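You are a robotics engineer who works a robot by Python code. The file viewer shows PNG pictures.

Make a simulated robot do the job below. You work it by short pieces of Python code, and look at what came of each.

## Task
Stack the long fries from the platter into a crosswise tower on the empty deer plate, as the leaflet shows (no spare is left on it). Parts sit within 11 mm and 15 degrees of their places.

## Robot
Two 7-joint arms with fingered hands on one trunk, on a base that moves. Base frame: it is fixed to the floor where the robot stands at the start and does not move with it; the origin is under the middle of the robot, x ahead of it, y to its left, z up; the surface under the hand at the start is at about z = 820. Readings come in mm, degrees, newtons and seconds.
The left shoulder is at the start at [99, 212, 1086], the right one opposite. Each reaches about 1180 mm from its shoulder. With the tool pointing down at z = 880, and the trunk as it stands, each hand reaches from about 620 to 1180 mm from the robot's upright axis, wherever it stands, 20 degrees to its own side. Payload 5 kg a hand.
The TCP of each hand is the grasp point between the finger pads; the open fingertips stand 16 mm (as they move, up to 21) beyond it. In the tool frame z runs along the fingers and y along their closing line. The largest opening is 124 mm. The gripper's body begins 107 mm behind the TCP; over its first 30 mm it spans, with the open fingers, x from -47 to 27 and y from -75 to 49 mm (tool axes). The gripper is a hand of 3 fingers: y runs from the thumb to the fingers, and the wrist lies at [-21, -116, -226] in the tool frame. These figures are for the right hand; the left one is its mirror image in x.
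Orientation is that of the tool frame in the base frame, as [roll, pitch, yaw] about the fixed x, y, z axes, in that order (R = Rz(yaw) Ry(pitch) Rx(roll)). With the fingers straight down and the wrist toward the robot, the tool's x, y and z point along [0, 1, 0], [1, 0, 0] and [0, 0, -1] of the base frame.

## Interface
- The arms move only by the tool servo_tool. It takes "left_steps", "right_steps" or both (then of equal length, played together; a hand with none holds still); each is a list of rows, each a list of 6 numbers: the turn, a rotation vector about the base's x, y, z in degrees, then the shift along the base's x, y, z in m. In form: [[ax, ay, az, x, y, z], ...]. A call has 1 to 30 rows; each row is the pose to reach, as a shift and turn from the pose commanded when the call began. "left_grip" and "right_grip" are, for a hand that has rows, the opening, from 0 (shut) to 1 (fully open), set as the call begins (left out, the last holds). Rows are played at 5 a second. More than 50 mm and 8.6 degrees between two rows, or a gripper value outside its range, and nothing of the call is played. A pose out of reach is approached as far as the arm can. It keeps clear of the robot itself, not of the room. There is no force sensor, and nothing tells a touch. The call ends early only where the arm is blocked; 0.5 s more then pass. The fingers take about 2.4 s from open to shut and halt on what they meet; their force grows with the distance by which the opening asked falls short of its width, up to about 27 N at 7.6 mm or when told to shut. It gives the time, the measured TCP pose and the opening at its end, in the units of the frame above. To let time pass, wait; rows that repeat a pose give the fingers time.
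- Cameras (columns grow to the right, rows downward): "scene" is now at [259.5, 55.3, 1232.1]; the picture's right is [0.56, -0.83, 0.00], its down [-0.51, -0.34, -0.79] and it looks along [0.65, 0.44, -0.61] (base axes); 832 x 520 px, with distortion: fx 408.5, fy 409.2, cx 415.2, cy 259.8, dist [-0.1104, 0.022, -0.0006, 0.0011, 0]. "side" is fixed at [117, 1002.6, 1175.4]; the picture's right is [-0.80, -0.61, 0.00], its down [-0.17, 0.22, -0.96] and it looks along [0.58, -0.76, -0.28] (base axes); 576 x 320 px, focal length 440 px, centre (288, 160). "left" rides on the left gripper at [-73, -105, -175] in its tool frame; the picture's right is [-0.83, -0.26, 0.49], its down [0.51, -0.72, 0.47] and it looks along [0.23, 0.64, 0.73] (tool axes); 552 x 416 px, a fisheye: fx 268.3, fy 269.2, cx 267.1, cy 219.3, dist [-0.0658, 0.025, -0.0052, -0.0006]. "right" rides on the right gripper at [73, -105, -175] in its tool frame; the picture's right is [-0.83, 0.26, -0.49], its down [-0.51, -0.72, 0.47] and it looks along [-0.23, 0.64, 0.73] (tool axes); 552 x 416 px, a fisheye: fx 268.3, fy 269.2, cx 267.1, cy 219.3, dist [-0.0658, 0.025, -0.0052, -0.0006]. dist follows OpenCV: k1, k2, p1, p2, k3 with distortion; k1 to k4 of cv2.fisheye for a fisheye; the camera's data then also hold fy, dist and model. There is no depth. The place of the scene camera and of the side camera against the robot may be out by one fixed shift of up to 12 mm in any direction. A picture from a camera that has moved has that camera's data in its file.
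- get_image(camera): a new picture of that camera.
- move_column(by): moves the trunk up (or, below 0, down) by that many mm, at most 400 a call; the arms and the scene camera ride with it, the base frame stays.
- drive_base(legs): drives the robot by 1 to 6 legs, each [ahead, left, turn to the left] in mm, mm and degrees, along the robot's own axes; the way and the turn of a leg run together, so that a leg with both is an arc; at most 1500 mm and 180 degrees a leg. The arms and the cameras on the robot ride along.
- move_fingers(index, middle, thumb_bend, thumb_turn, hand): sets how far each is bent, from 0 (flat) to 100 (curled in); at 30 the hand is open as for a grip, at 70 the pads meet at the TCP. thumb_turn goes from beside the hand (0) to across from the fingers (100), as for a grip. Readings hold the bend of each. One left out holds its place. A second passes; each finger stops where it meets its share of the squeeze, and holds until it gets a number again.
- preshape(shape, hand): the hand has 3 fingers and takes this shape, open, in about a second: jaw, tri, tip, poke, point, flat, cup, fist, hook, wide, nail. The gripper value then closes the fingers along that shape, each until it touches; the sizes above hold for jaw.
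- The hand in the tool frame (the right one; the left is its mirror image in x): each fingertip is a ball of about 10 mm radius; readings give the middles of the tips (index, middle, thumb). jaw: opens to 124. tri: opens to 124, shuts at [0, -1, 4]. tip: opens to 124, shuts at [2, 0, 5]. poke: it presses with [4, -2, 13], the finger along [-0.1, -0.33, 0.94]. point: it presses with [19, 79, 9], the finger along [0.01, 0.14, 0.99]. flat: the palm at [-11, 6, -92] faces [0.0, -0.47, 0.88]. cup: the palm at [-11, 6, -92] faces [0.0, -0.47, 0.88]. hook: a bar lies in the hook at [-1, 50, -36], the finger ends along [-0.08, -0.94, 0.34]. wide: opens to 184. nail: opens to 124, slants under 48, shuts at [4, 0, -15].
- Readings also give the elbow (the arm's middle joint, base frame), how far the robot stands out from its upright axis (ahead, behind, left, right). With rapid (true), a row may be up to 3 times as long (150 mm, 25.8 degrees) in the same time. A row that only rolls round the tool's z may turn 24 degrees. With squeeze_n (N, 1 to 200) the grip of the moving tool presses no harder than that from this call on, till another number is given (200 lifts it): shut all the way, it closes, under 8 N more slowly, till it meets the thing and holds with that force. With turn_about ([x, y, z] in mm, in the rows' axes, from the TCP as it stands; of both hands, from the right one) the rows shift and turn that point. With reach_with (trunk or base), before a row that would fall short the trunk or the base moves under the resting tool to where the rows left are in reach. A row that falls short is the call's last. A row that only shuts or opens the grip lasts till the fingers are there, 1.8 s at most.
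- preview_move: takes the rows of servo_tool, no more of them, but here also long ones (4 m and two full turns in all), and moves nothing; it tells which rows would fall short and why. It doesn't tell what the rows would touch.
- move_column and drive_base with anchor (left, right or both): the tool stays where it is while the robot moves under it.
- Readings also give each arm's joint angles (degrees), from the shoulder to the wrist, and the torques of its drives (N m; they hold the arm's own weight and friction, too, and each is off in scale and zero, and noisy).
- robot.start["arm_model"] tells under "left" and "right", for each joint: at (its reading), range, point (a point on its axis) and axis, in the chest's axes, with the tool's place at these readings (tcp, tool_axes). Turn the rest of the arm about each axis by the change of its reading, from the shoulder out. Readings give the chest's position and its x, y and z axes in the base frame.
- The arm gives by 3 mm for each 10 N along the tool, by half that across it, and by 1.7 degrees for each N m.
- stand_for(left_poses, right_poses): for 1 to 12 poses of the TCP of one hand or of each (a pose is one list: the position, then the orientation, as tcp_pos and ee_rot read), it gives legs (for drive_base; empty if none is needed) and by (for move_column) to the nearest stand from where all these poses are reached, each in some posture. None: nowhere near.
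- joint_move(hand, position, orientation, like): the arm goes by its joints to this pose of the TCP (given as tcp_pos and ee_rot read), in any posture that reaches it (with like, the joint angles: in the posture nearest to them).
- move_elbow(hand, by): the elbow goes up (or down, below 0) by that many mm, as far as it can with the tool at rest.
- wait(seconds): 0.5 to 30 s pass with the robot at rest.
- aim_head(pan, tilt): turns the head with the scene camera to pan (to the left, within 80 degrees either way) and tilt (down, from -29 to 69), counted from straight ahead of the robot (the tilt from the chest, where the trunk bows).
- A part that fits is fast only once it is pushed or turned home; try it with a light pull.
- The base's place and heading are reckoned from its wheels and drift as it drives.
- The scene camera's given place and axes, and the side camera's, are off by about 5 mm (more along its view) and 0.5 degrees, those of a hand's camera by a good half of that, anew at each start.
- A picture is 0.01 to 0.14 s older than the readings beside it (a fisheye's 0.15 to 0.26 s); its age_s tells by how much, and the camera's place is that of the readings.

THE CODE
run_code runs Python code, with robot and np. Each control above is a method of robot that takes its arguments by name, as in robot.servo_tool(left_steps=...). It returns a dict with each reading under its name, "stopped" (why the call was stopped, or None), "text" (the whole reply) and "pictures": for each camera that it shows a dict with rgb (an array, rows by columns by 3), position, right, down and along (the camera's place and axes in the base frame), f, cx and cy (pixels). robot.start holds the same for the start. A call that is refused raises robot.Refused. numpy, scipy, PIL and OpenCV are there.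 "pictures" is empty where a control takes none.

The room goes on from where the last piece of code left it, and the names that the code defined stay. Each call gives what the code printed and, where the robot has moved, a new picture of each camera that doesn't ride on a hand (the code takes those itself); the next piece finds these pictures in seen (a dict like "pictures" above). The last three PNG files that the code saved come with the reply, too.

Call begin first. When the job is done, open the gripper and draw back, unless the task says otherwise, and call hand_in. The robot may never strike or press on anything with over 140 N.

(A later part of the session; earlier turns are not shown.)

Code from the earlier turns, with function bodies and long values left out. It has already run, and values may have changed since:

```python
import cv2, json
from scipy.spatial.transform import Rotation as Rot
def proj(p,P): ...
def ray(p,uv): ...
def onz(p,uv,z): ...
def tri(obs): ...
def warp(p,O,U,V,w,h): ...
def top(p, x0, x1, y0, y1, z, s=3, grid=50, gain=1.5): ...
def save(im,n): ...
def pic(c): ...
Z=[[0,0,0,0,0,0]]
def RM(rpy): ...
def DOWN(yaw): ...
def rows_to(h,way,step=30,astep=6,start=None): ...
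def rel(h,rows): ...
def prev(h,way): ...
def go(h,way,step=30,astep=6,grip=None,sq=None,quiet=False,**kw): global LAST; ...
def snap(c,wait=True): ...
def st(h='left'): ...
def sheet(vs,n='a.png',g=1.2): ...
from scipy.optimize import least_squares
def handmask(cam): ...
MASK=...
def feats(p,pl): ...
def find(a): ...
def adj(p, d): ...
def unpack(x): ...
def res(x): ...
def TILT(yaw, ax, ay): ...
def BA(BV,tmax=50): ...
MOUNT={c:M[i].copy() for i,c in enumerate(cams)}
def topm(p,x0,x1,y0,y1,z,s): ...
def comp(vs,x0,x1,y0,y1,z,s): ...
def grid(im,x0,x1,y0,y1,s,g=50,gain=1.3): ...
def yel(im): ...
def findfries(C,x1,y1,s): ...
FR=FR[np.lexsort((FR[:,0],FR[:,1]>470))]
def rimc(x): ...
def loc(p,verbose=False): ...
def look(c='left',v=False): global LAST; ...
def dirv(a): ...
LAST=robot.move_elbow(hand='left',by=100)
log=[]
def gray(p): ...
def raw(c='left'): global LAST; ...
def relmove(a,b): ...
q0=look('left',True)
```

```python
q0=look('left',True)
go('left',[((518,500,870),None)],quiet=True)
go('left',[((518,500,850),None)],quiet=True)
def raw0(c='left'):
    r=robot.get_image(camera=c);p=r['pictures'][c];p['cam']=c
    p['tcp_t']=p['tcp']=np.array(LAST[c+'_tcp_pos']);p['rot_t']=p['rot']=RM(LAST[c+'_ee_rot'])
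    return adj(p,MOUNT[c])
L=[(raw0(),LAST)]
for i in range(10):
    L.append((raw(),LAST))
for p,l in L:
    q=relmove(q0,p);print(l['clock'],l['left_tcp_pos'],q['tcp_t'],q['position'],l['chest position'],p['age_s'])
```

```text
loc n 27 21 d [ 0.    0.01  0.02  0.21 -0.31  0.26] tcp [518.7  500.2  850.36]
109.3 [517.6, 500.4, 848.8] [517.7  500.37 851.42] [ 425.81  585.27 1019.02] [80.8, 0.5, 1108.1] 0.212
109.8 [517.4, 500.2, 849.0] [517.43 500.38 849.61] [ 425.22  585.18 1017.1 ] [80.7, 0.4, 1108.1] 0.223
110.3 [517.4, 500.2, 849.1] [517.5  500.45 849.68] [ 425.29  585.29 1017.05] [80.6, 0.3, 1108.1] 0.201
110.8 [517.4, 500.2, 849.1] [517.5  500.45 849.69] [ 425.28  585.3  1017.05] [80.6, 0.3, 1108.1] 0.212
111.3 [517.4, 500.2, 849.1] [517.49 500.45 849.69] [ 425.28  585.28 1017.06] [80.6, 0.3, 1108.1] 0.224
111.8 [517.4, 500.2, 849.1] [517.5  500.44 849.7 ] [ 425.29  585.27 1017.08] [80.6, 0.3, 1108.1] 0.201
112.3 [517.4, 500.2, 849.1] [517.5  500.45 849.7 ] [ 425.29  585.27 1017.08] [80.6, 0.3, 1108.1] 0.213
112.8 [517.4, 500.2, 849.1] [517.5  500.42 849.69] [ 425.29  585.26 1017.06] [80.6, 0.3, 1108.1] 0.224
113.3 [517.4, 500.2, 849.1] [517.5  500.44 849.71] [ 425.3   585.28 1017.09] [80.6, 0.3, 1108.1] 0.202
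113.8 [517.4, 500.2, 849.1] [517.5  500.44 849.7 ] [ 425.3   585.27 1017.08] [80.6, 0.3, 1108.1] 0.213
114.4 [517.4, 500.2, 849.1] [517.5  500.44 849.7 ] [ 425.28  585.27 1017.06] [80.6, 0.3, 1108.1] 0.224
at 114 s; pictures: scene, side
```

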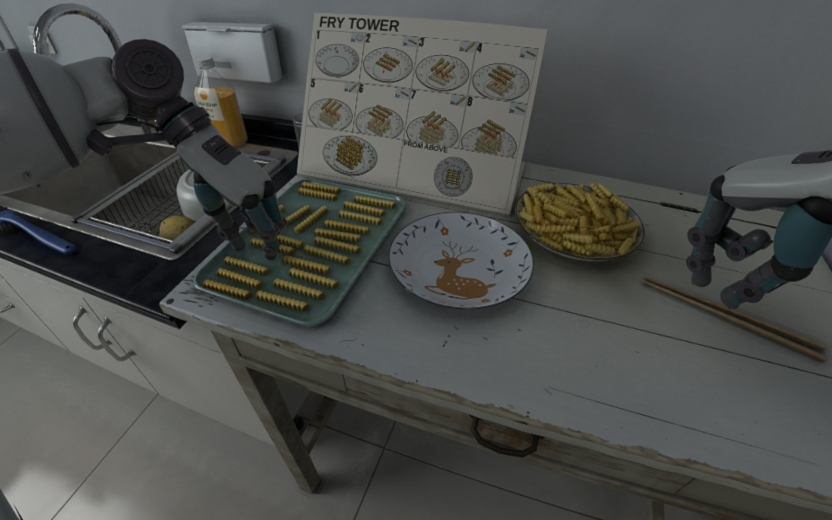

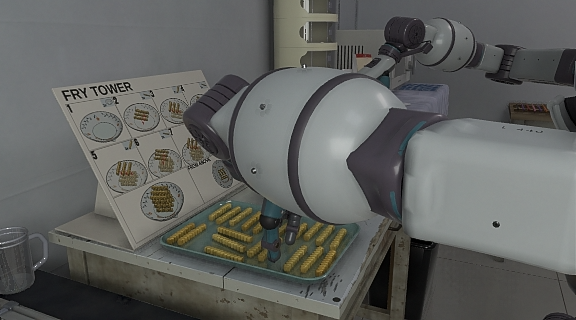

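```python
def gw(w): return (w+1.0)/124   # grip value for an opening
def zoomv(p,T,size=140,px=480,gain=None,up=None):
    T=np.asarray(T,float);d=T-p['position']; d/=np.linalg.norm(d)
    U_=np.cross(d,[0,0,1] if up is None else up);U_/=np.linalg.norm(U_);V_=np.cross(d,U_)
    im=warp(p,T-U_*size/2-V_*size/2,U_*size/px,V_*size/px,px,px).astype(np.float32)
    g=gain or 110/im.mean()
    return np.clip(im*g,0,255).astype(np.uint8)
def show3(T,n='a.png',size=140):
    ps=[raw0(c) if c!='scene' else None for c in ('left','right')]
    p=robot.get_image(camera='scene')['pictures']['scene'];p['cam']='scene';p=adj(p,MOUNT['scene'])
    save(np.hstack([zoomv(q,T,size) for q in (ps[0],p,ps[1])]),n)
f=FR[3];yaw=f[2]-90
go('left',[((518,500,880),None),((f[0],f[1],880),DOWN(yaw))],grip=gw(82))
print(LAST['left_fingertips'])
go('left',[((f[0],f[1],855),None,12)]);q=look('left',True);print(LAST['left_fingertips'],LAST['left_gripper_width'])
show3((f[0],f[1],835),'a.png')
go('left',[((f[0],f[1],842),None,5)]);q=look('left',True);print(LAST['left_fingertips'],LAST['left_gripper_width'])
show3((f[0],f[1],835),'b.png')
```

```text
left [545.6, 421.9, 880.8] [-179.7, 0.0, 13.5] err [1.4 0.6 0.8] w 83.2
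[[-0.3, 50.9, 5.2], [12.9, -5.1, -56.0], [-0.7, -51.9, 3.8]]
left [544.1, 422.2, 856.5] [-180.0, 0.2, 13.3] err [-0.1  0.9  1.5] w 83.3
loc n 92 77 d [ 0.    0.03 -0.02 -0.69  0.78  0.35] tcp [545.06 422.7  856.45]
[[-0.3, 50.9, 5.2], [12.9, -5.1, -56.0], [-0.7, -51.9, 3.8]] 83.3
left [544.3, 421.5, 842.1] [-180.0, 0.1, 13.3] err [0.1 0.2 0.1] w 83.3
loc n 68 61 d [ 0.02  0.05 -0.07 -0.64  0.21  1.05] tcp [545.11 420.96 841.37]
[[-0.3, 50.9, 5.2], [12.9, -5.1, -56.0], [-0.7, -51.9, 3.8]] 83.3
at 119 s; pictures: scene, side, a.png, b.png
```

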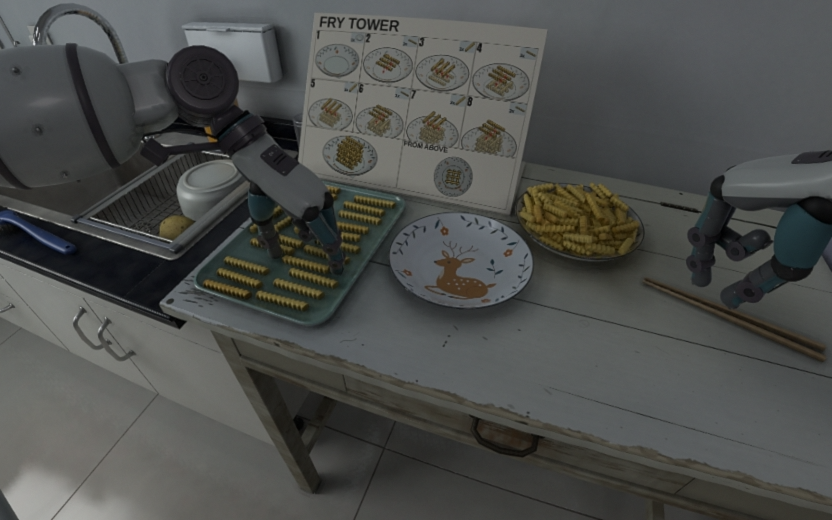

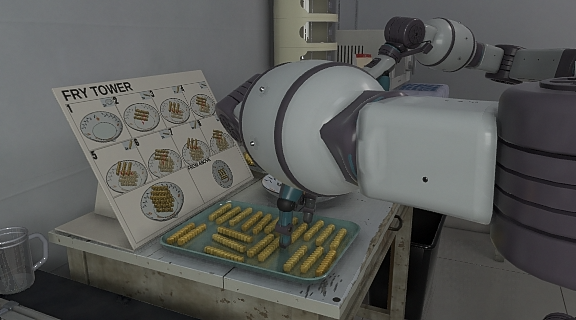

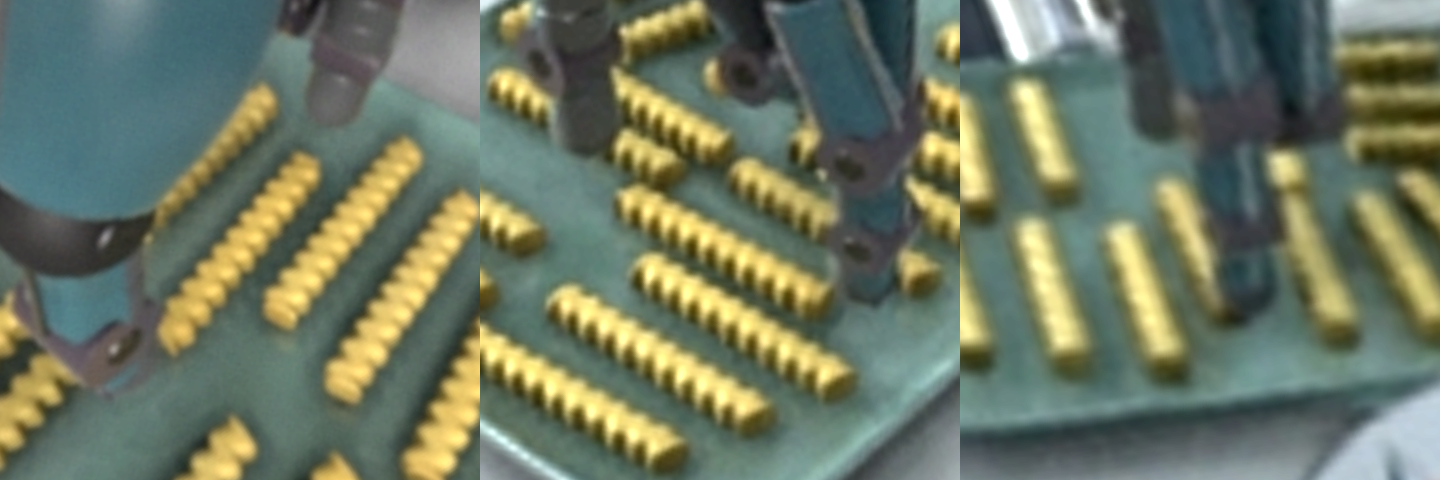

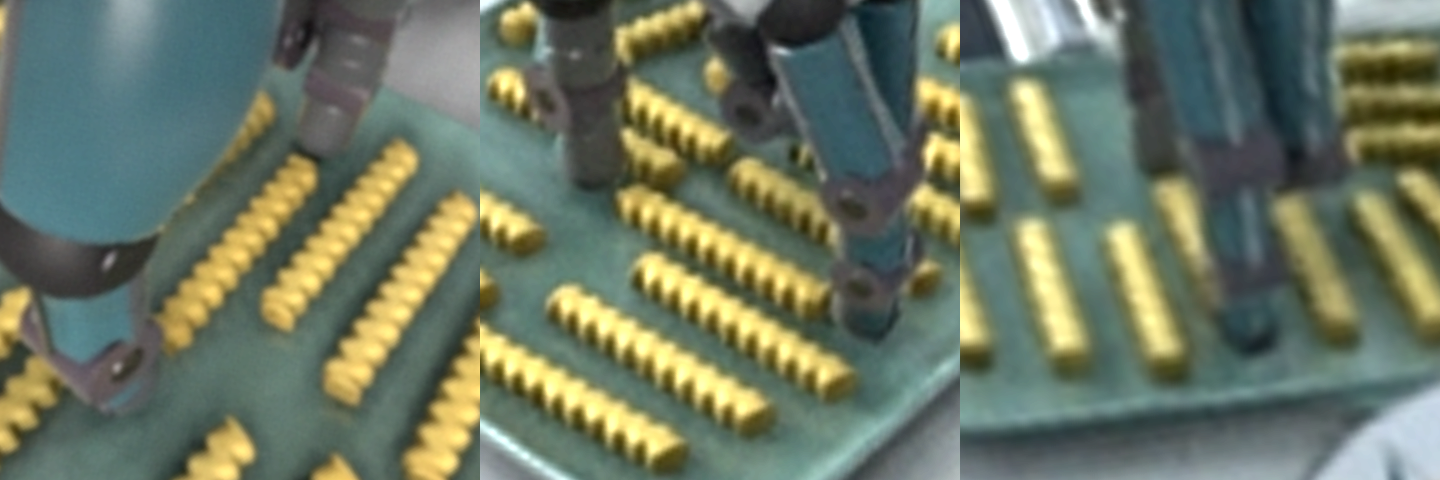

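```python
def grip(w,sq=None,n=1,h='left'):
    global LAST
    a={h+'_steps':Z*n,h+'_grip':float(np.clip(gw(w),0,1))}
    if sq is not None: a['squeeze_n']=sq
    LAST=robot.servo_tool(**a); return LAST[h+'_gripper_width']
def fing(): print('  w',LAST['left_gripper_width'],LAST['left_fingertips'][0],LAST['left_fingertips'][2],LAST['left_bend'],LAST['left_tcp_pos'],LAST['clock'])
grip(66,3,n=5);fing()
q=look('left',True);fing()
show3((f[0],f[1],835),'a.png')
go('left',[((f[0],f[1],866),None,6)]);q=look('left',True);fing()
show3((f[0],f[1],855),'b.png')
LAST=robot.wait(seconds=5);fing()
show3((f[0],f[1],855),'c.png')
```

```text
w 71.4 [0.3, 46.3, 5.1] [-0.2, -44.7, 4.0] [46.0, 96.0, 47.0, 100.0] [544.2, 421.5, 842.1] 120.1
loc n 66 58 d [ 0.01  0.07 -0.07 -0.68  0.23  1.01] tcp [544.97 421.05 841.45]
  w 71.4 [0.3, 46.3, 5.1] [-0.2, -44.7, 4.0] [46.0, 96.0, 47.0, 100.0] [544.2, 421.5, 842.1] 120.6
left [544.6, 421.4, 866.2] [-180.0, 0.1, 13.3] err [0.4 0.1 0.2] w 66.5
loc n 95 74 d [-0.02  0.05 -0.04  0.17  0.12  0.99] tcp [544.8  420.94 865.11]
  w 66.5 [-0.2, 42.9, 5.0] [0.1, -44.2, 4.2] [48.0, 93.0, 49.0, 100.0] [544.7, 421.3, 866.1] 122.3
  w 66.5 [-0.2, 42.9, 5.0] [0.1, -44.2, 4.2] [48.0, 93.0, 49.0, 100.0] [544.7, 421.3, 866.1] 127.3
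at 127 s; pictures: scene, side, a.png, b.png, c.png
```

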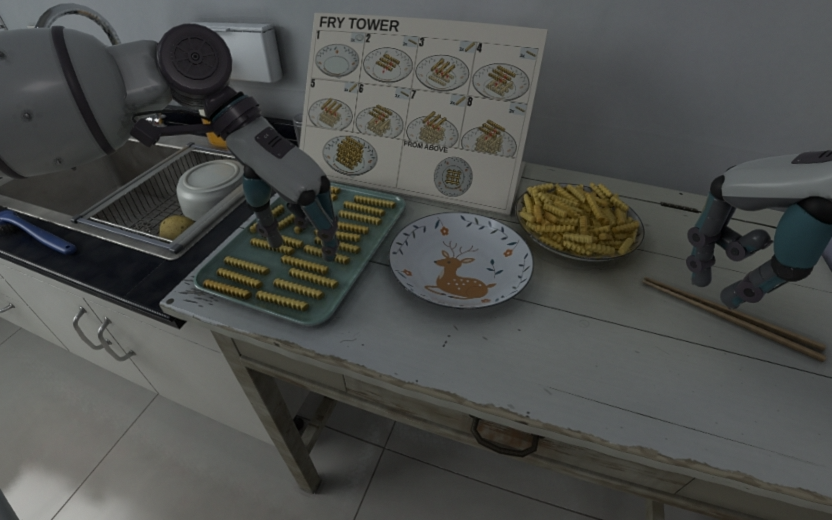

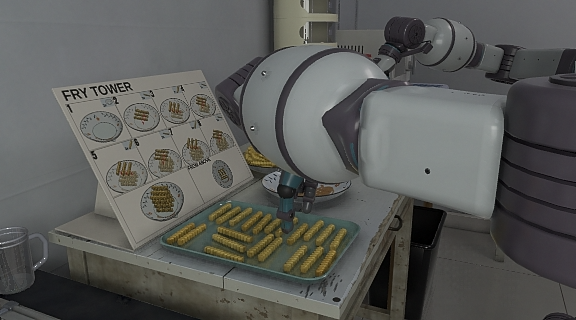

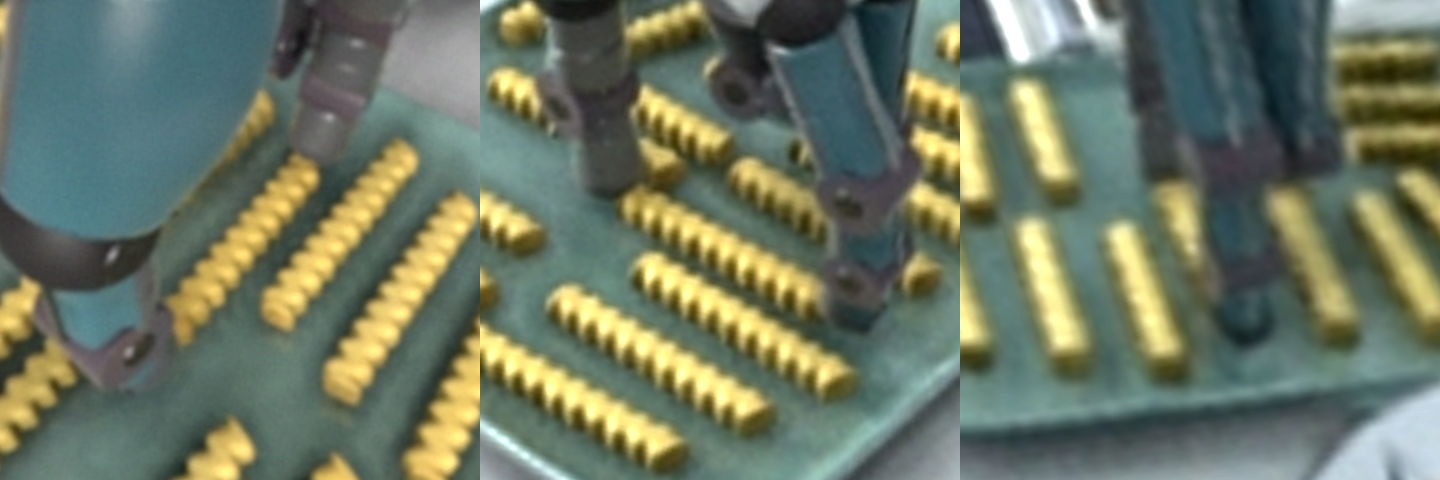

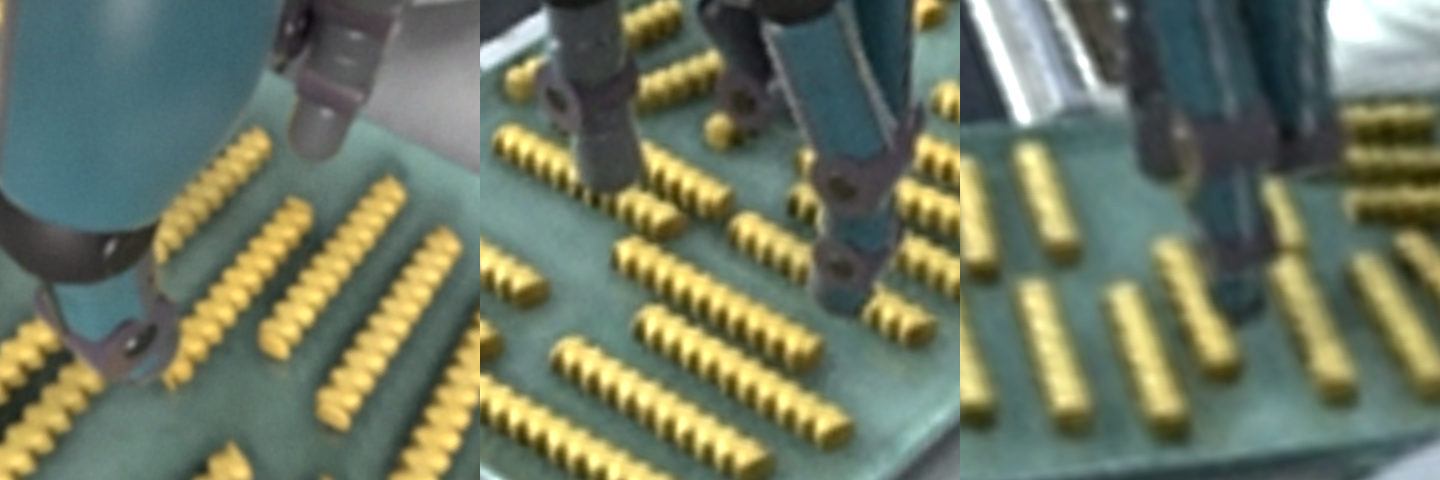

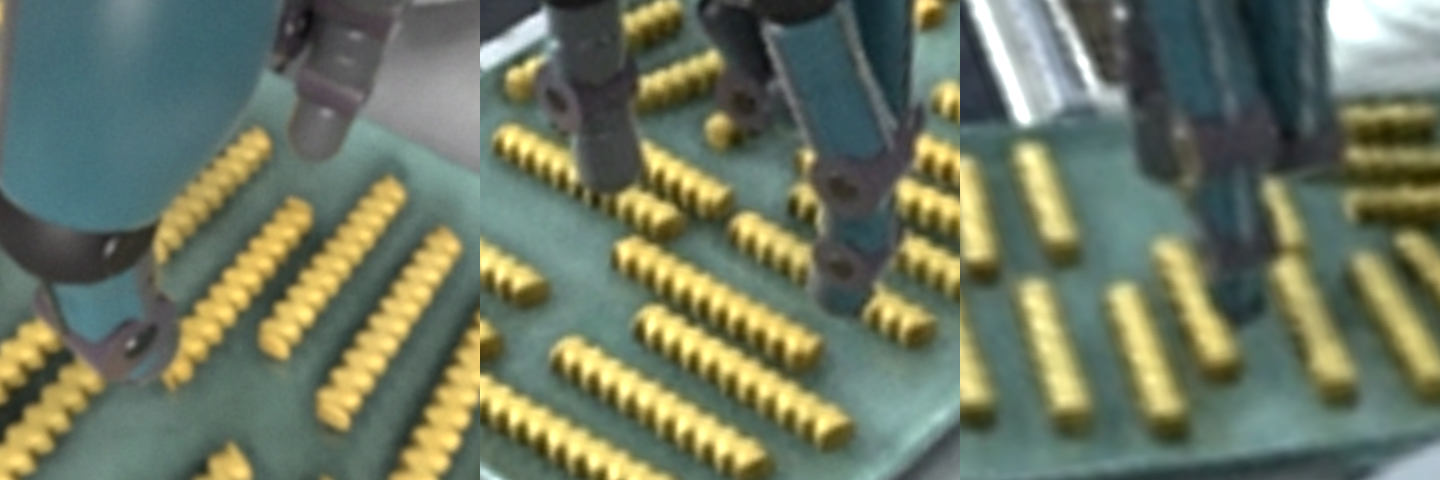

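```python
go('left',[((518,500,866),DOWN(12.7))],grip=0.3,sq=4)
go('left',[((518,500,848),None,8)]);q0=look('left',True)
for z in (843,841,839,837):
    go('left',[((518,500,z),None,2)],quiet=True)
    q=relmove(q0,raw())
    print(z,LAST['left_tcp_pos'],q['tcp_t'],LAST['left_fingertips'][0],LAST['left_fingertips'][2],LAST['left_joint torques'])
    if q['tcp_t'][2]-z>3: break
show3((518,500,835),'a.png',100)
go('left',[((518,500,870),None,8)])
```

```text
left [517.0, 500.6, 869.1] [179.9, 0.0, 12.8] err [-1.   0.6  3.1] w 39.8
left [517.4, 501.2, 849.4] [180.0, 0.1, 12.8] err [-0.6  1.2  1.4] w 38.1
loc n 27 25 d [-0.02 -0.07 -0.02 -0.73  0.06 -0.07] tcp [518.33 501.3  850.07]
843 [518.1, 500.3, 843.6] [518.85 501.25 843.81] [-1.2, 27.6, 5.2] [0.3, -30.3, 3.4] [13.12, -10.29, 14.15, 2.17, 0.46, 0.31, 0.16]
841 [520.3, 500.2, 842.4] [521.64 500.95 842.36] [-1.2, 27.6, 5.2] [0.3, -30.3, 3.4] [13.11, -10.61, 14.42, 1.54, 0.49, 0.33, 0.41]
839 [520.6, 499.9, 842.1] [521.92 500.71 841.89] [-1.2, 27.6, 5.2] [0.3, -30.3, 3.4] [10.81, -10.67, 12.16, 1.95, 0.22, 0.13, 0.27]
837 [520.3, 500.1, 842.4] [520.34 500.56 841.14] [-1.2, 27.6, 5.2] [0.0, -30.2, 3.6] [9.71, -10.68, 10.0, 1.77, -0.23, 0.27, 0.1]
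left [518.3, 500.5, 870.6] [179.9, 0.0, 12.8] err [0.3 0.5 0.6] w 36.8
at 136 s; pictures: scene, side, a.png
```

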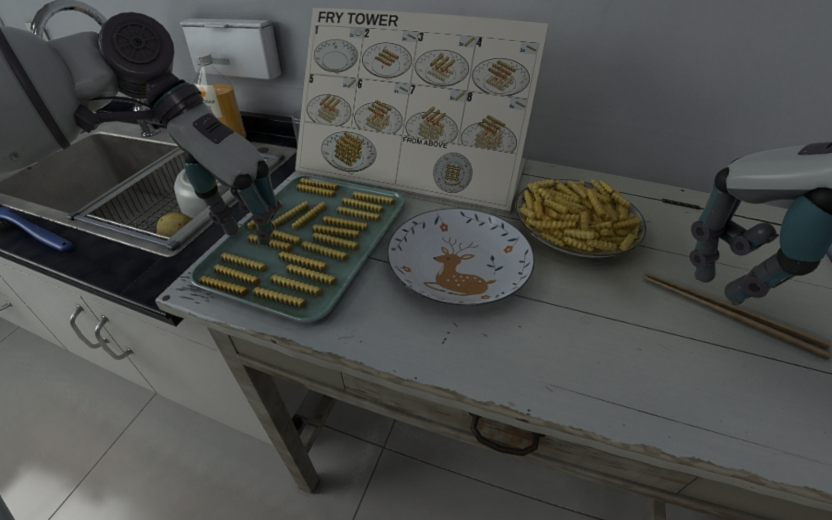

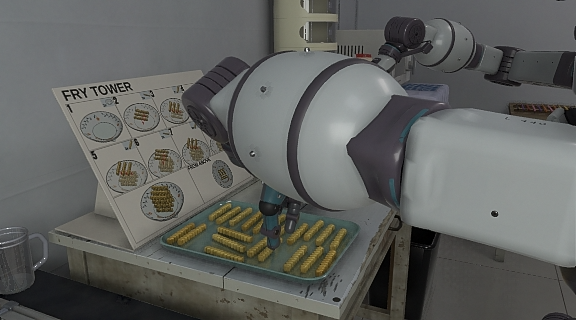

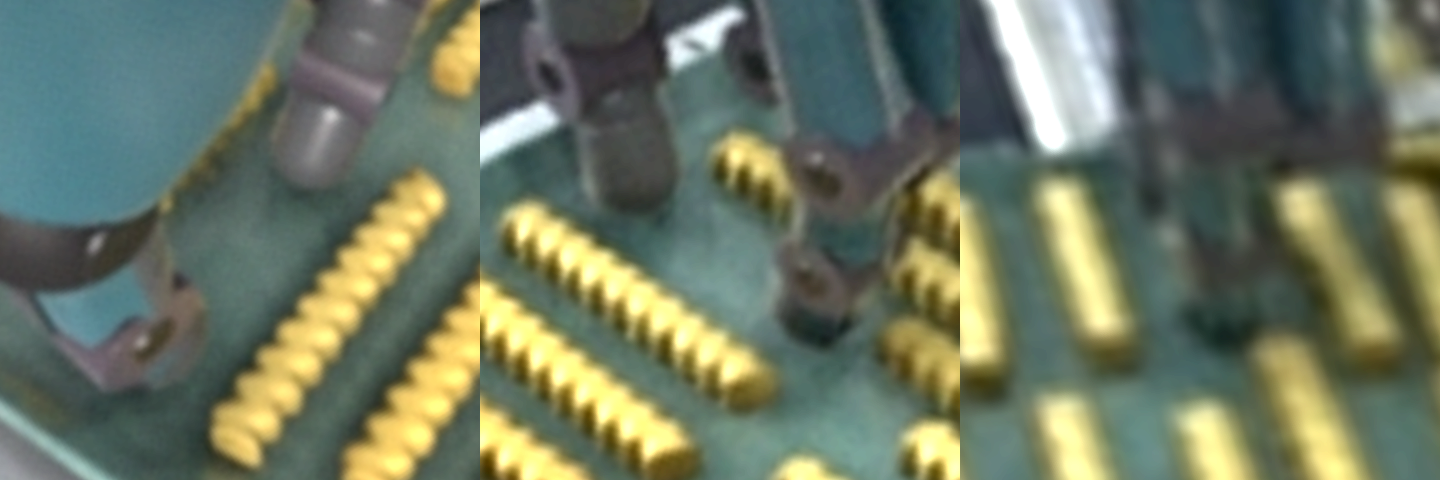

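```python
q=raw('right');print(q['position'],q['along'],q['right'],q['down'])
# free point in the right camera's view
for d in (130,160):
    print(q['position']+ray(q,(170,150))*d, q['position']+ray(q,(200,90))*d)
go('left',[((560,430,930),None)],grip=gw(76))
qs=[look('left')]
C3=comp(qs,480,620,350,500,833,4);print(findfries(C3,620,500,4))
print(prev('left',[((560,120,1020),DOWN(80))])['text'])
```

```text
[ 541.82 -116.54 1128.59] [ 0.52  0.44 -0.73] [ 0.85 -0.19  0.49] [ 0.08 -0.88 -0.47]
[ 561.54  -27.82 1035.64] [ 568.46   -9.05 1060.49]
[ 566.09   -7.34 1014.19] [ 574.61   15.75 1044.78]
left [559.7, 431.0, 930.2] [179.9, 0.0, 12.8] err [-0.3  1.   0.2] w 74.9
[[603.98 399.5  107.26  50.4    9.45]
 [576.63 409.98 100.79  72.67  10.98]
 [549.62 479.64 104.07  42.82  10.71]
 [542.88 422.88 102.76  76.34  11.14]
 [528.52 393.79 101.71  77.2   11.2 ]
 [502.03 396.56 102.55  76.61  10.58]
 [497.73 479.41 103.1   42.96  10.15]]
every row is in reach
left fingertips at the last pose, as now bent (base frame): [[608.0, 112.0, 1015.0], [559.0, 134.0, 1077.0], [512.0, 129.0, 1017.0]]
at 138 s; pictures: scene, side
```

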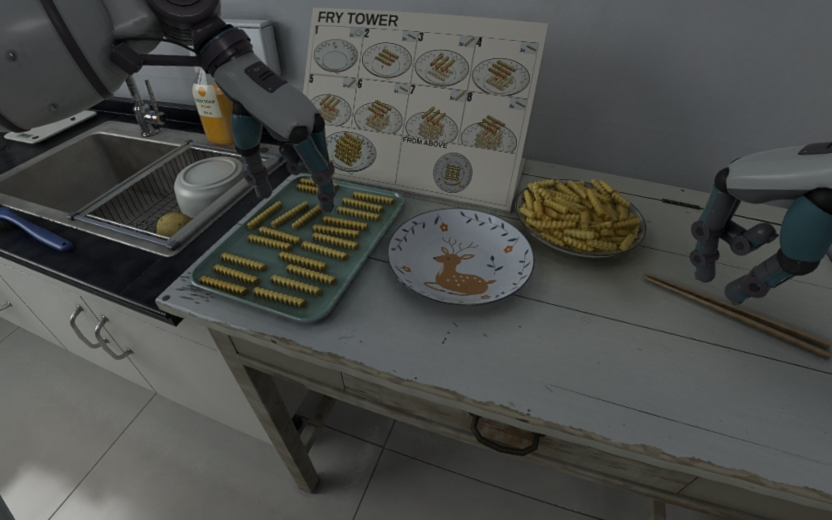

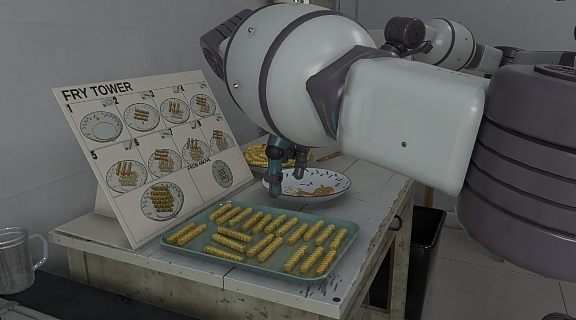

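```python
for pos in ((470,200,1150),(480,250,1120),(500,250,1150)):
    print(pos,prev('left',[(pos,DOWN(30))])['text'][:300])
pos=(470,200,1150)
go('left',[((520,330,1050),DOWN(25)),(pos,DOWN(30))]);st()
LAST=robot.aim_head(pan=32,tilt=15)
def sc():
    p=robot.get_image(camera='scene')['pictures']['scene'];p['cam']='scene';return adj(p,MOUNT['scene'])
def fingerview(size=130,px=780):
    robot.wait(seconds=0.5);p=sc();T=np.array(LAST['left_tcp_pos']);R=RM(LAST['left_ee_rot']).as_matrix();s=px/size
    im=warp(p,T-R[:,1]*size/2-R[:,2]*45,R[:,1]/s,R[:,2]/s,px,int(75*s))
    im=np.clip(im*2.2,0,255).astype(np.uint8)
    for t in (LAST['left_fingertips'][0],LAST['left_fingertips'][2]):
        cv2.circle(im,(int((t[1]+size/2)*s),int((t[2]+45)*s)),int(10*s),(255,0,0),1)
    return im
ims=[]
grip(72);ims.append(fingerview());grip(12);ims.append(fingerview())
LAST=robot.preshape(shape='nail',hand='left');grip(44,n=3);fing();ims.append(fingerview());grip(11,n=3);fing();ims.append(fingerview())
save(np.vstack([np.hstack(ims[:2]),np.hstack(ims[2:])]),'a.png')
```

```text
(470, 200, 1150) every row is in reach
left fingertips at the last pose, as now bent (base frame): [[494.0, 159.0, 1145.0], [480.0, 210.0, 1207.0], [446.0, 243.0, 1147.0]]
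(480, 250, 1120) every row is in reach
left fingertips at the last pose, as now bent (base frame): [[504.0, 209.0, 1115.0], [490.0, 260.0, 1177.0], [456.0, 293.0, 1117.0]]
(500, 250, 1150) every row is in reach
left fingertips at the last pose, as now bent (base frame): [[524.0, 209.0, 1145.0], [510.0, 260.0, 1207.0], [476.0, 293.0, 1147.0]]
left [470.0, 201.9, 1150.3] [-179.8, -0.1, 29.7] err [0.  1.9 0.3] w 75.0
  elbow [246.8, 658.2, 1174.3] [152.6, 73.2, -73.9, 130.5, 121.5, -78.1, 5.7] chest [82.5, 0.8, 1100.2]
  w 44.9 [-2.8, 32.6, -14.9] [-2.9, -33.9, -15.5] [66.0, 93.0, 46.0, 100.0] [470.4, 201.4, 1150.3] 149.9
  w 12.8 [-4.7, 15.5, -14.1] [-3.1, -17.3, -17.1] [73.0, 93.0, 50.0, 100.0] [470.4, 201.4, 1150.3] 152.7
at 153 s; pictures: scene, side, a.png
```

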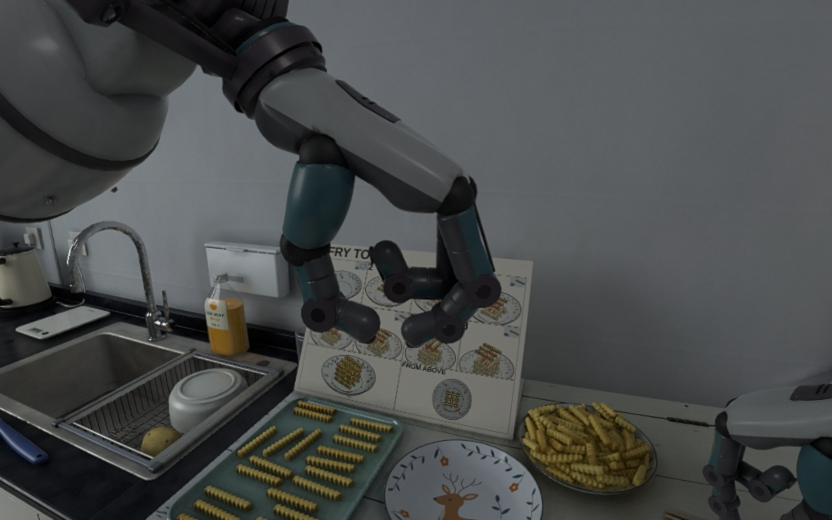

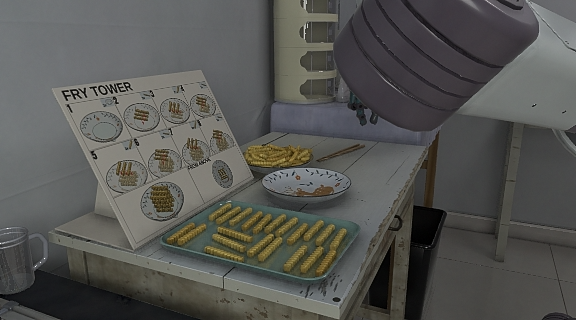

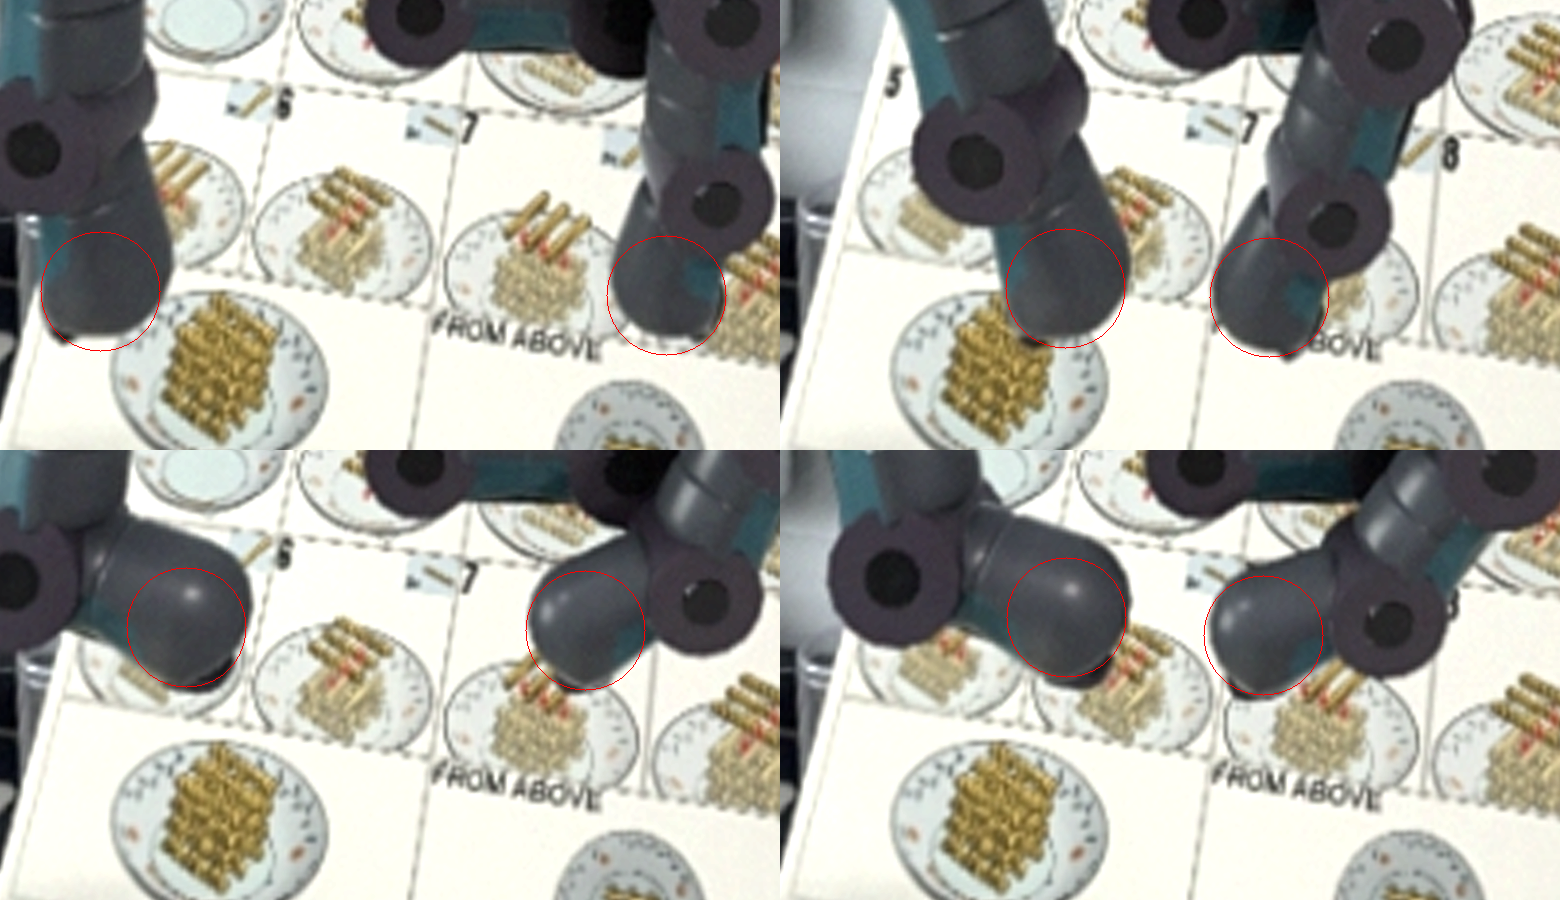

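```python
LAST=robot.preshape(shape='tip',hand='left');LAST=robot.aim_head(pan=32,tilt=42)
go('left',[((520,330,1050),DOWN(25)),((560,430,920),DOWN(13))],grip=gw(82));st()
def see(q,c,z=833,r=55,s=4):
    C=comp([q] if isinstance(q,dict) else q,c[0]-r,c[0]+r,c[1]-r,c[1]+r,z,s);F=findfries(C,c[0]+r,c[1]+r,s)
    return F[np.argmin(np.hypot(F[:,0]-c[0],F[:,1]-c[1]))]
go('left',[((575,425,900),DOWN(13))]);q=look('left',True)
f=see(q,FR[3]);print(f,see(q,FR[2]),FR[2])
f=np.array([543.2,422.4,102.8]);yaw=f[2]-90
Rg=TILT(yaw,0.8,0);print(Rg.apply([[0,46,5],[0,-46,4]]))
go('left',[((f[0],f[1],870),Rg),((f[0],f[1],848),None,8),((f[0],f[1],840.5),None,3)]);q0=look('left',True);fing()
grip(60,1.5,n=8);fing()
show3((f[0],f[1],835),'a.png',110)
for z in (842,843.5,845,847,850):
    go('left',[((f[0],f[1],z),None,1)],quiet=True);q=relmove(q0,raw());print(z,q['tcp_t']);fing()
    if z==845: show3((f[0],f[1],835),'b.png',110)
    if LAST['left_gripper_width']<65: break
show3((f[0],f[1],835),'c.png',110)
```

```text
left [559.5, 431.3, 919.2] [-180.0, 0.2, 13.1] err [-0.5  1.3 -0.8] w 85.0
  elbow [138.3, 689.0, 1091.5] [125.7, 89.5, -82.5, 112.6, 123.0, -74.9, -56.0] chest [82.8, -0.4, 1100.6]
left [574.7, 426.8, 900.2] [-180.0, 0.1, 13.0] err [-0.3  1.8  0.2] w 85.0
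loc n 168 148 d [-0.03  0.02  0.03 -1.01  0.39 -0.44] tcp [575.73 427.41 900.78]
[542.76 422.85 102.63  76.58  11.12] [528.4  393.82 101.6   77.49  10.85] [528.49 393.33 101.56  75.35  10.42]
[[ 10.17 -44.78  -5.64]
 [-10.2   44.91  -3.36]]
left [542.1, 422.8, 840.3] [-179.5, 0.1, 13.0] err [-1.1  0.4 -0.2] w 84.8
loc n 64 58 d [-0.04  0.03  0.02 -0.92  0.6  -0.08] tcp [543.02 423.42 840.44]
  w 84.8 [-0.4, 51.0, 4.6] [0.5, -52.2, 3.4] [43.0, 93.0, 42.0, 99.0] [542.1, 422.8, 840.3] 161.9
  w 74.1 [0.0, 45.3, 4.9] [-0.5, -48.0, 4.4] [46.0, 95.0, 45.0, 100.0] [542.1, 422.6, 840.6] 164.1
842 [544.17 423.17 842.9 ]
  w 73.4 [0.0, 45.3, 4.9] [-0.5, -48.0, 4.4] [47.0, 95.0, 45.0, 100.0] [543.7, 423.5, 842.8] 165.3
843.5 [542.81 424.7  842.67]
  w 73.5 [0.0, 45.3, 4.9] [1.0, -48.7, 4.1] [47.0, 95.0, 45.0, 100.0] [542.7, 423.8, 843.8] 166.6
845 [542.94 424.26 844.15]
  w 73.7 [0.0, 45.3, 4.9] [-0.8, -48.2, 3.8] [47.0, 95.0, 45.0, 100.0] [543.2, 423.9, 844.7] 167.7
847 [542.97 421.99 848.13]
  w 73.7 [0.0, 45.3, 4.9] [-0.8, -48.2, 3.8] [47.0, 95.0, 45.0, 100.0] [542.7, 422.5, 846.7] 168.9
850 [544.39 423.89 850.39]
  w 73.7 [0.0, 45.3, 4.9] [0.7, -47.9, 3.6] [47.0, 95.0, 45.0, 100.0] [543.7, 423.0, 849.8] 170.3
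at 170 s; pictures: scene, side, a.png, b.png, c.png
```

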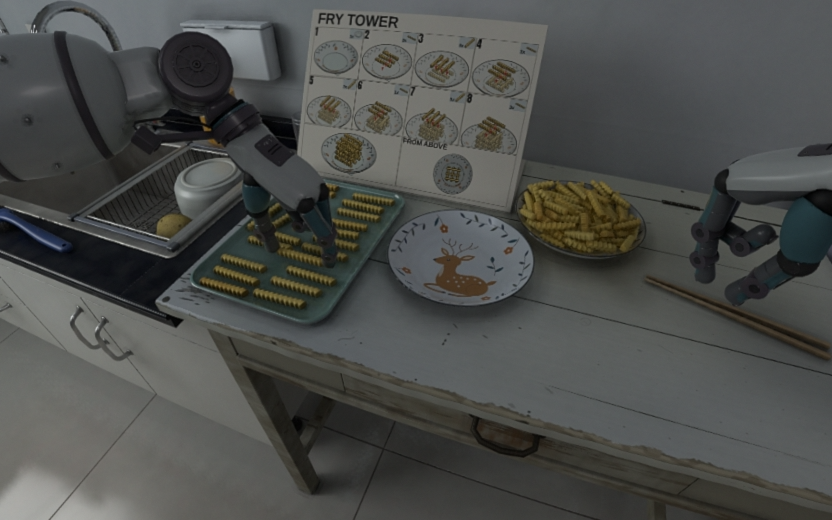

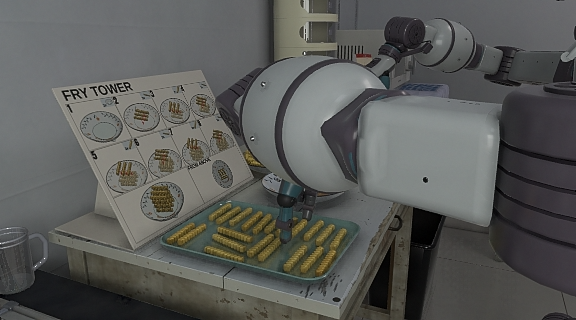

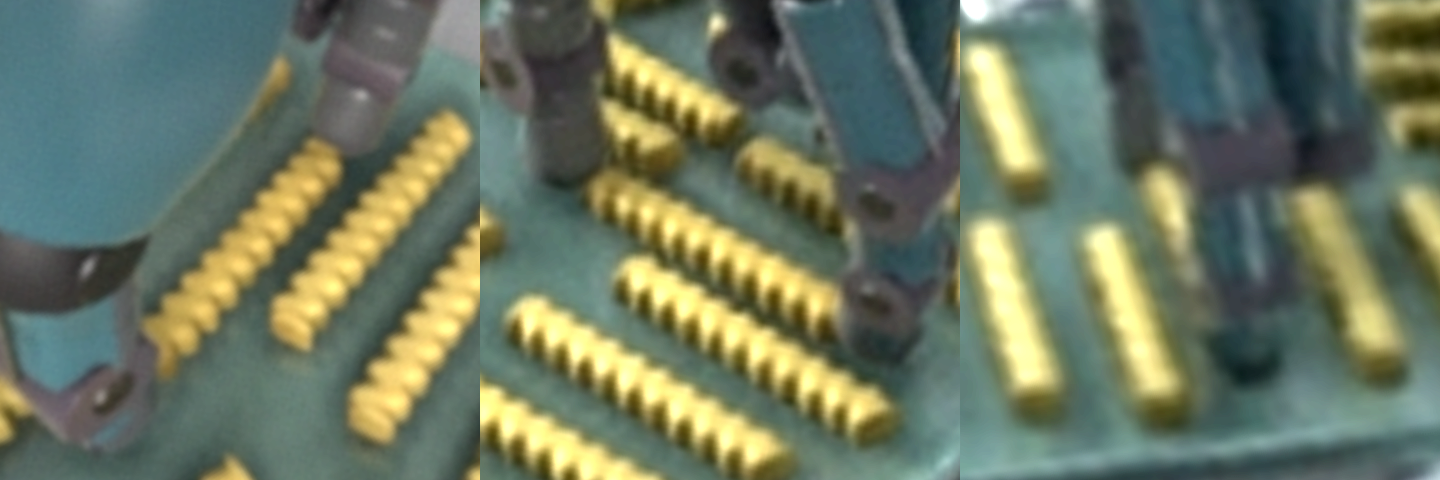

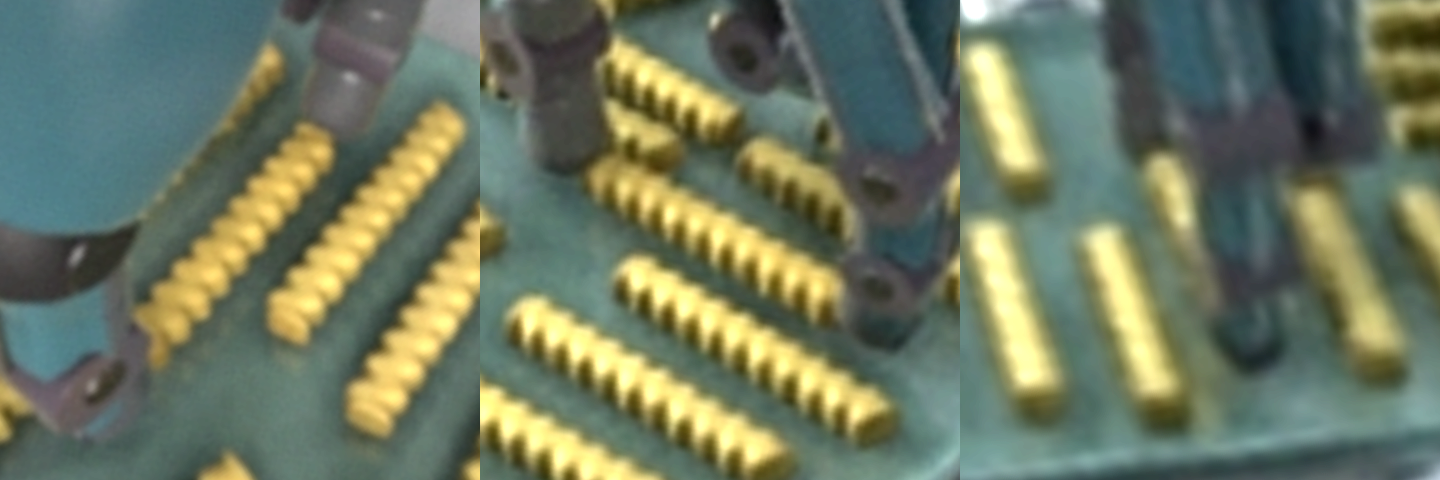

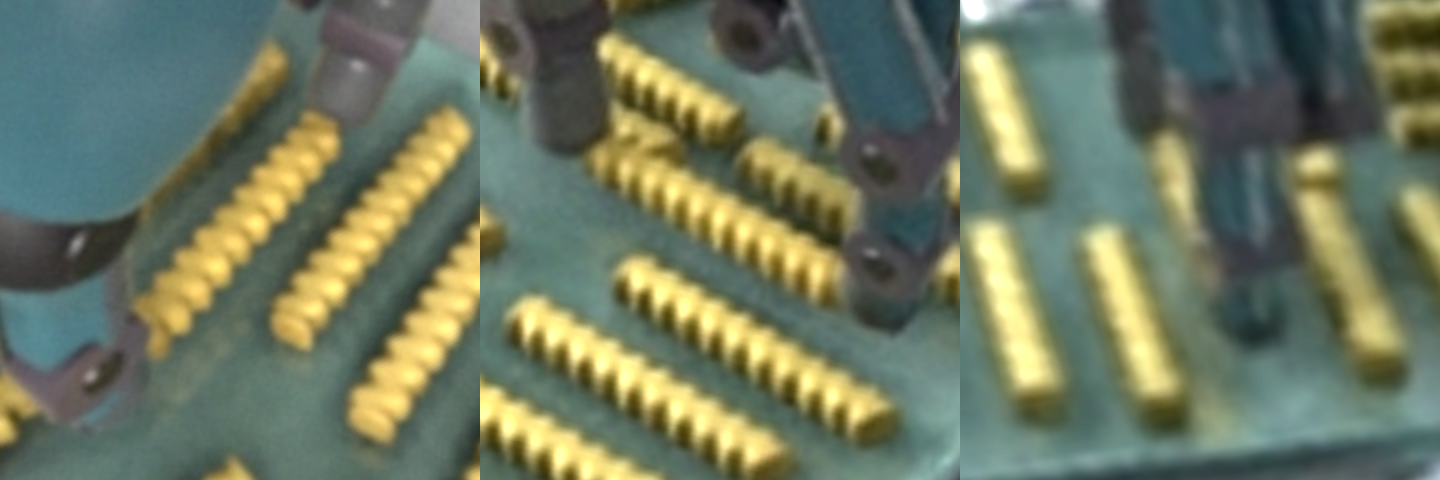

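```python
def toolpose(q): return q['tcp'],q['rot']
def ingrip_img(q,z=10,s=6):
    # rectify the hand picture on the tool plane at depth z: columns = tool y, rows = tool x
    T,R=q['tcp'],q['rot'].as_matrix()
    return warp(q,T+R@np.array([-25,-55,z]),R[:,1]/s,R[:,0]/s,110*s,50*s)
a=raw();ims=[ingrip_img(a)]
for i in range(2):
    LAST=robot.wait(seconds=6);a=raw();ims.append(ingrip_img(a));fing()
im=np.clip(np.vstack(ims)*1.3,0,255).astype(np.uint8)
for k in range(3): cv2.line(im,(0,150+300*k),(660,150+300*k),(255,0,0),1)
save(im,'a.png')
```

```text
w 73.2 [0.0, 45.3, 4.9] [0.7, -47.8, 3.6] [47.0, 95.0, 45.0, 100.0] [543.7, 423.0, 849.8] 177.3
  w 72.5 [0.0, 45.3, 4.9] [0.7, -47.8, 3.6] [47.0, 95.0, 46.0, 100.0] [543.7, 423.0, 849.8] 183.9
at 184 s; pictures: scene, side, a.png
```

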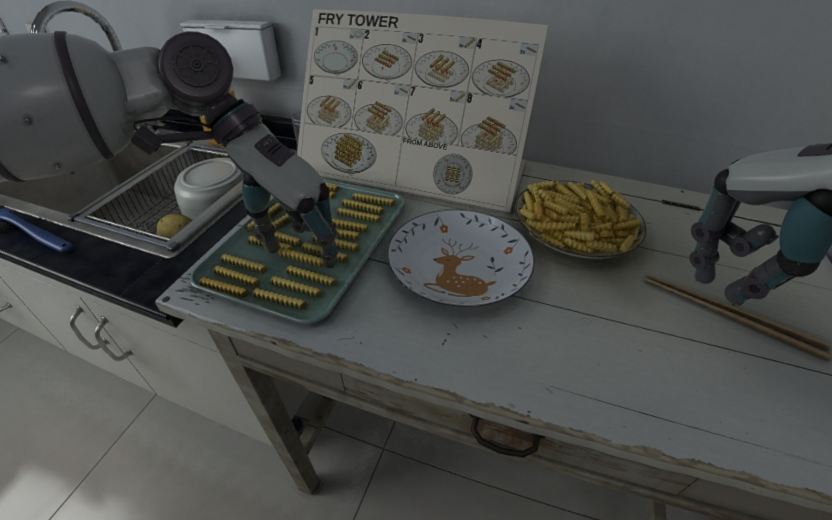

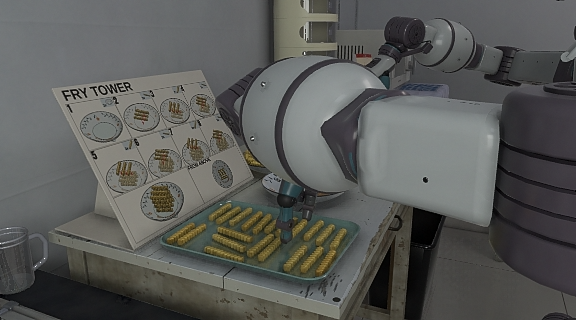

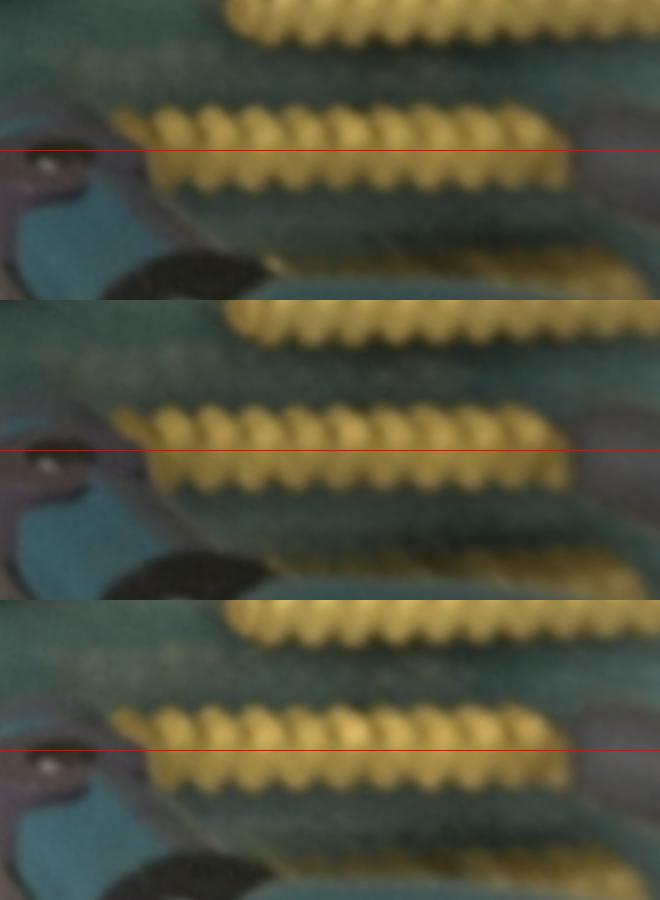

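```python
go('left',[((f[0],f[1],841.5),None,3)]);fing()
grip(80,n=3);fing()
go('left',[((f[0],f[1],846),None,3)]);q0=look('left',True)
for tl in (0.8,-0.7,-2.0):
    go('left',[((f[0],f[1],845),TILT(yaw,tl,0),3)],quiet=True)
    for z in (840,838):
        go('left',[((f[0],f[1],z),None,2)],quiet=True);q=relmove(q0,raw())
        print(tl,z,q['tcp_t'],LAST['left_tcp_pos'],'tipz',(q['tcp_t']+q['rot_t'].apply([[0,50,5],[0,-51,3.8]]))[:,2],LAST['left_joint torques'])
go('left',[((f[0],f[1],846),None,3)]);fing()
show3((f[0],f[1],835),'a.png',110)
```

```text
left [541.2, 422.2, 842.0] [-179.5, 0.1, 13.0] err [-2.  -0.2  0.5] w 72.5
  w 72.5 [0.0, 45.3, 4.9] [0.7, -47.8, 3.6] [47.0, 95.0, 46.0, 100.0] [541.2, 422.2, 842.0] 184.7
  w 81.4 [-0.1, 49.9, 6.1] [0.0, -51.4, 4.4] [44.0, 93.0, 44.0, 99.0] [541.2, 422.2, 842.3] 186.3
left [542.5, 423.1, 845.9] [-179.5, 0.0, 13.1] err [-0.7  0.7 -0.1] w 81.4
loc n 81 66 d [-0.04 -0.    0.08 -1.21 -0.17 -0.11] tcp [543.46 423.08 846.54]
0.8 840 [543.25 422.58 842.25] [542.2, 422.2, 841.2] tipz [836.9  838.81] [15.91, 6.89, 14.58, 1.21, 0.41, 0.32, 0.17]
0.8 838 [542.65 423.47 841.41] [542.0, 422.2, 840.8] tipz [836.14 837.9 ] [15.26, 4.92, 12.61, 2.09, 0.27, 0.44, 0.14]
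-0.7 840 [544.7  422.46 840.5 ] [543.7, 422.3, 841.3] tipz [835.85 836.35] [15.15, 5.38, 13.81, 2.4, 0.31, 0.37, 0.42]
-0.7 838 [543.21 423.19 840.59] [543.2, 422.3, 841.0] tipz [835.83 836.55] [15.26, 6.49, 11.82, 1.7, 0.02, 0.29, 0.21]
-2.0 840 [543.83 423.13 840.76] [544.0, 422.2, 841.5] tipz [836.99 835.71] [15.45, 5.55, 12.33, 0.83, 0.16, 0.5, 0.16]
-2.0 838 [544.46 422.72 841.41] [543.8, 421.5, 841.3] tipz [837.53 836.46] [15.44, 6.06, 11.23, 1.59, 0.11, 0.21, 0.2]
left [543.3, 421.7, 846.8] [178.3, -0.1, 12.9] err [ 0.1 -0.7  0.8] w 80.2
  w 80.2 [-1.7, 50.2, 5.0] [0.0, -51.0, 3.7] [43.0, 93.0, 44.0, 99.0] [543.3, 421.7, 846.8] 198.0
at 198 s; pictures: scene, side, a.png
```

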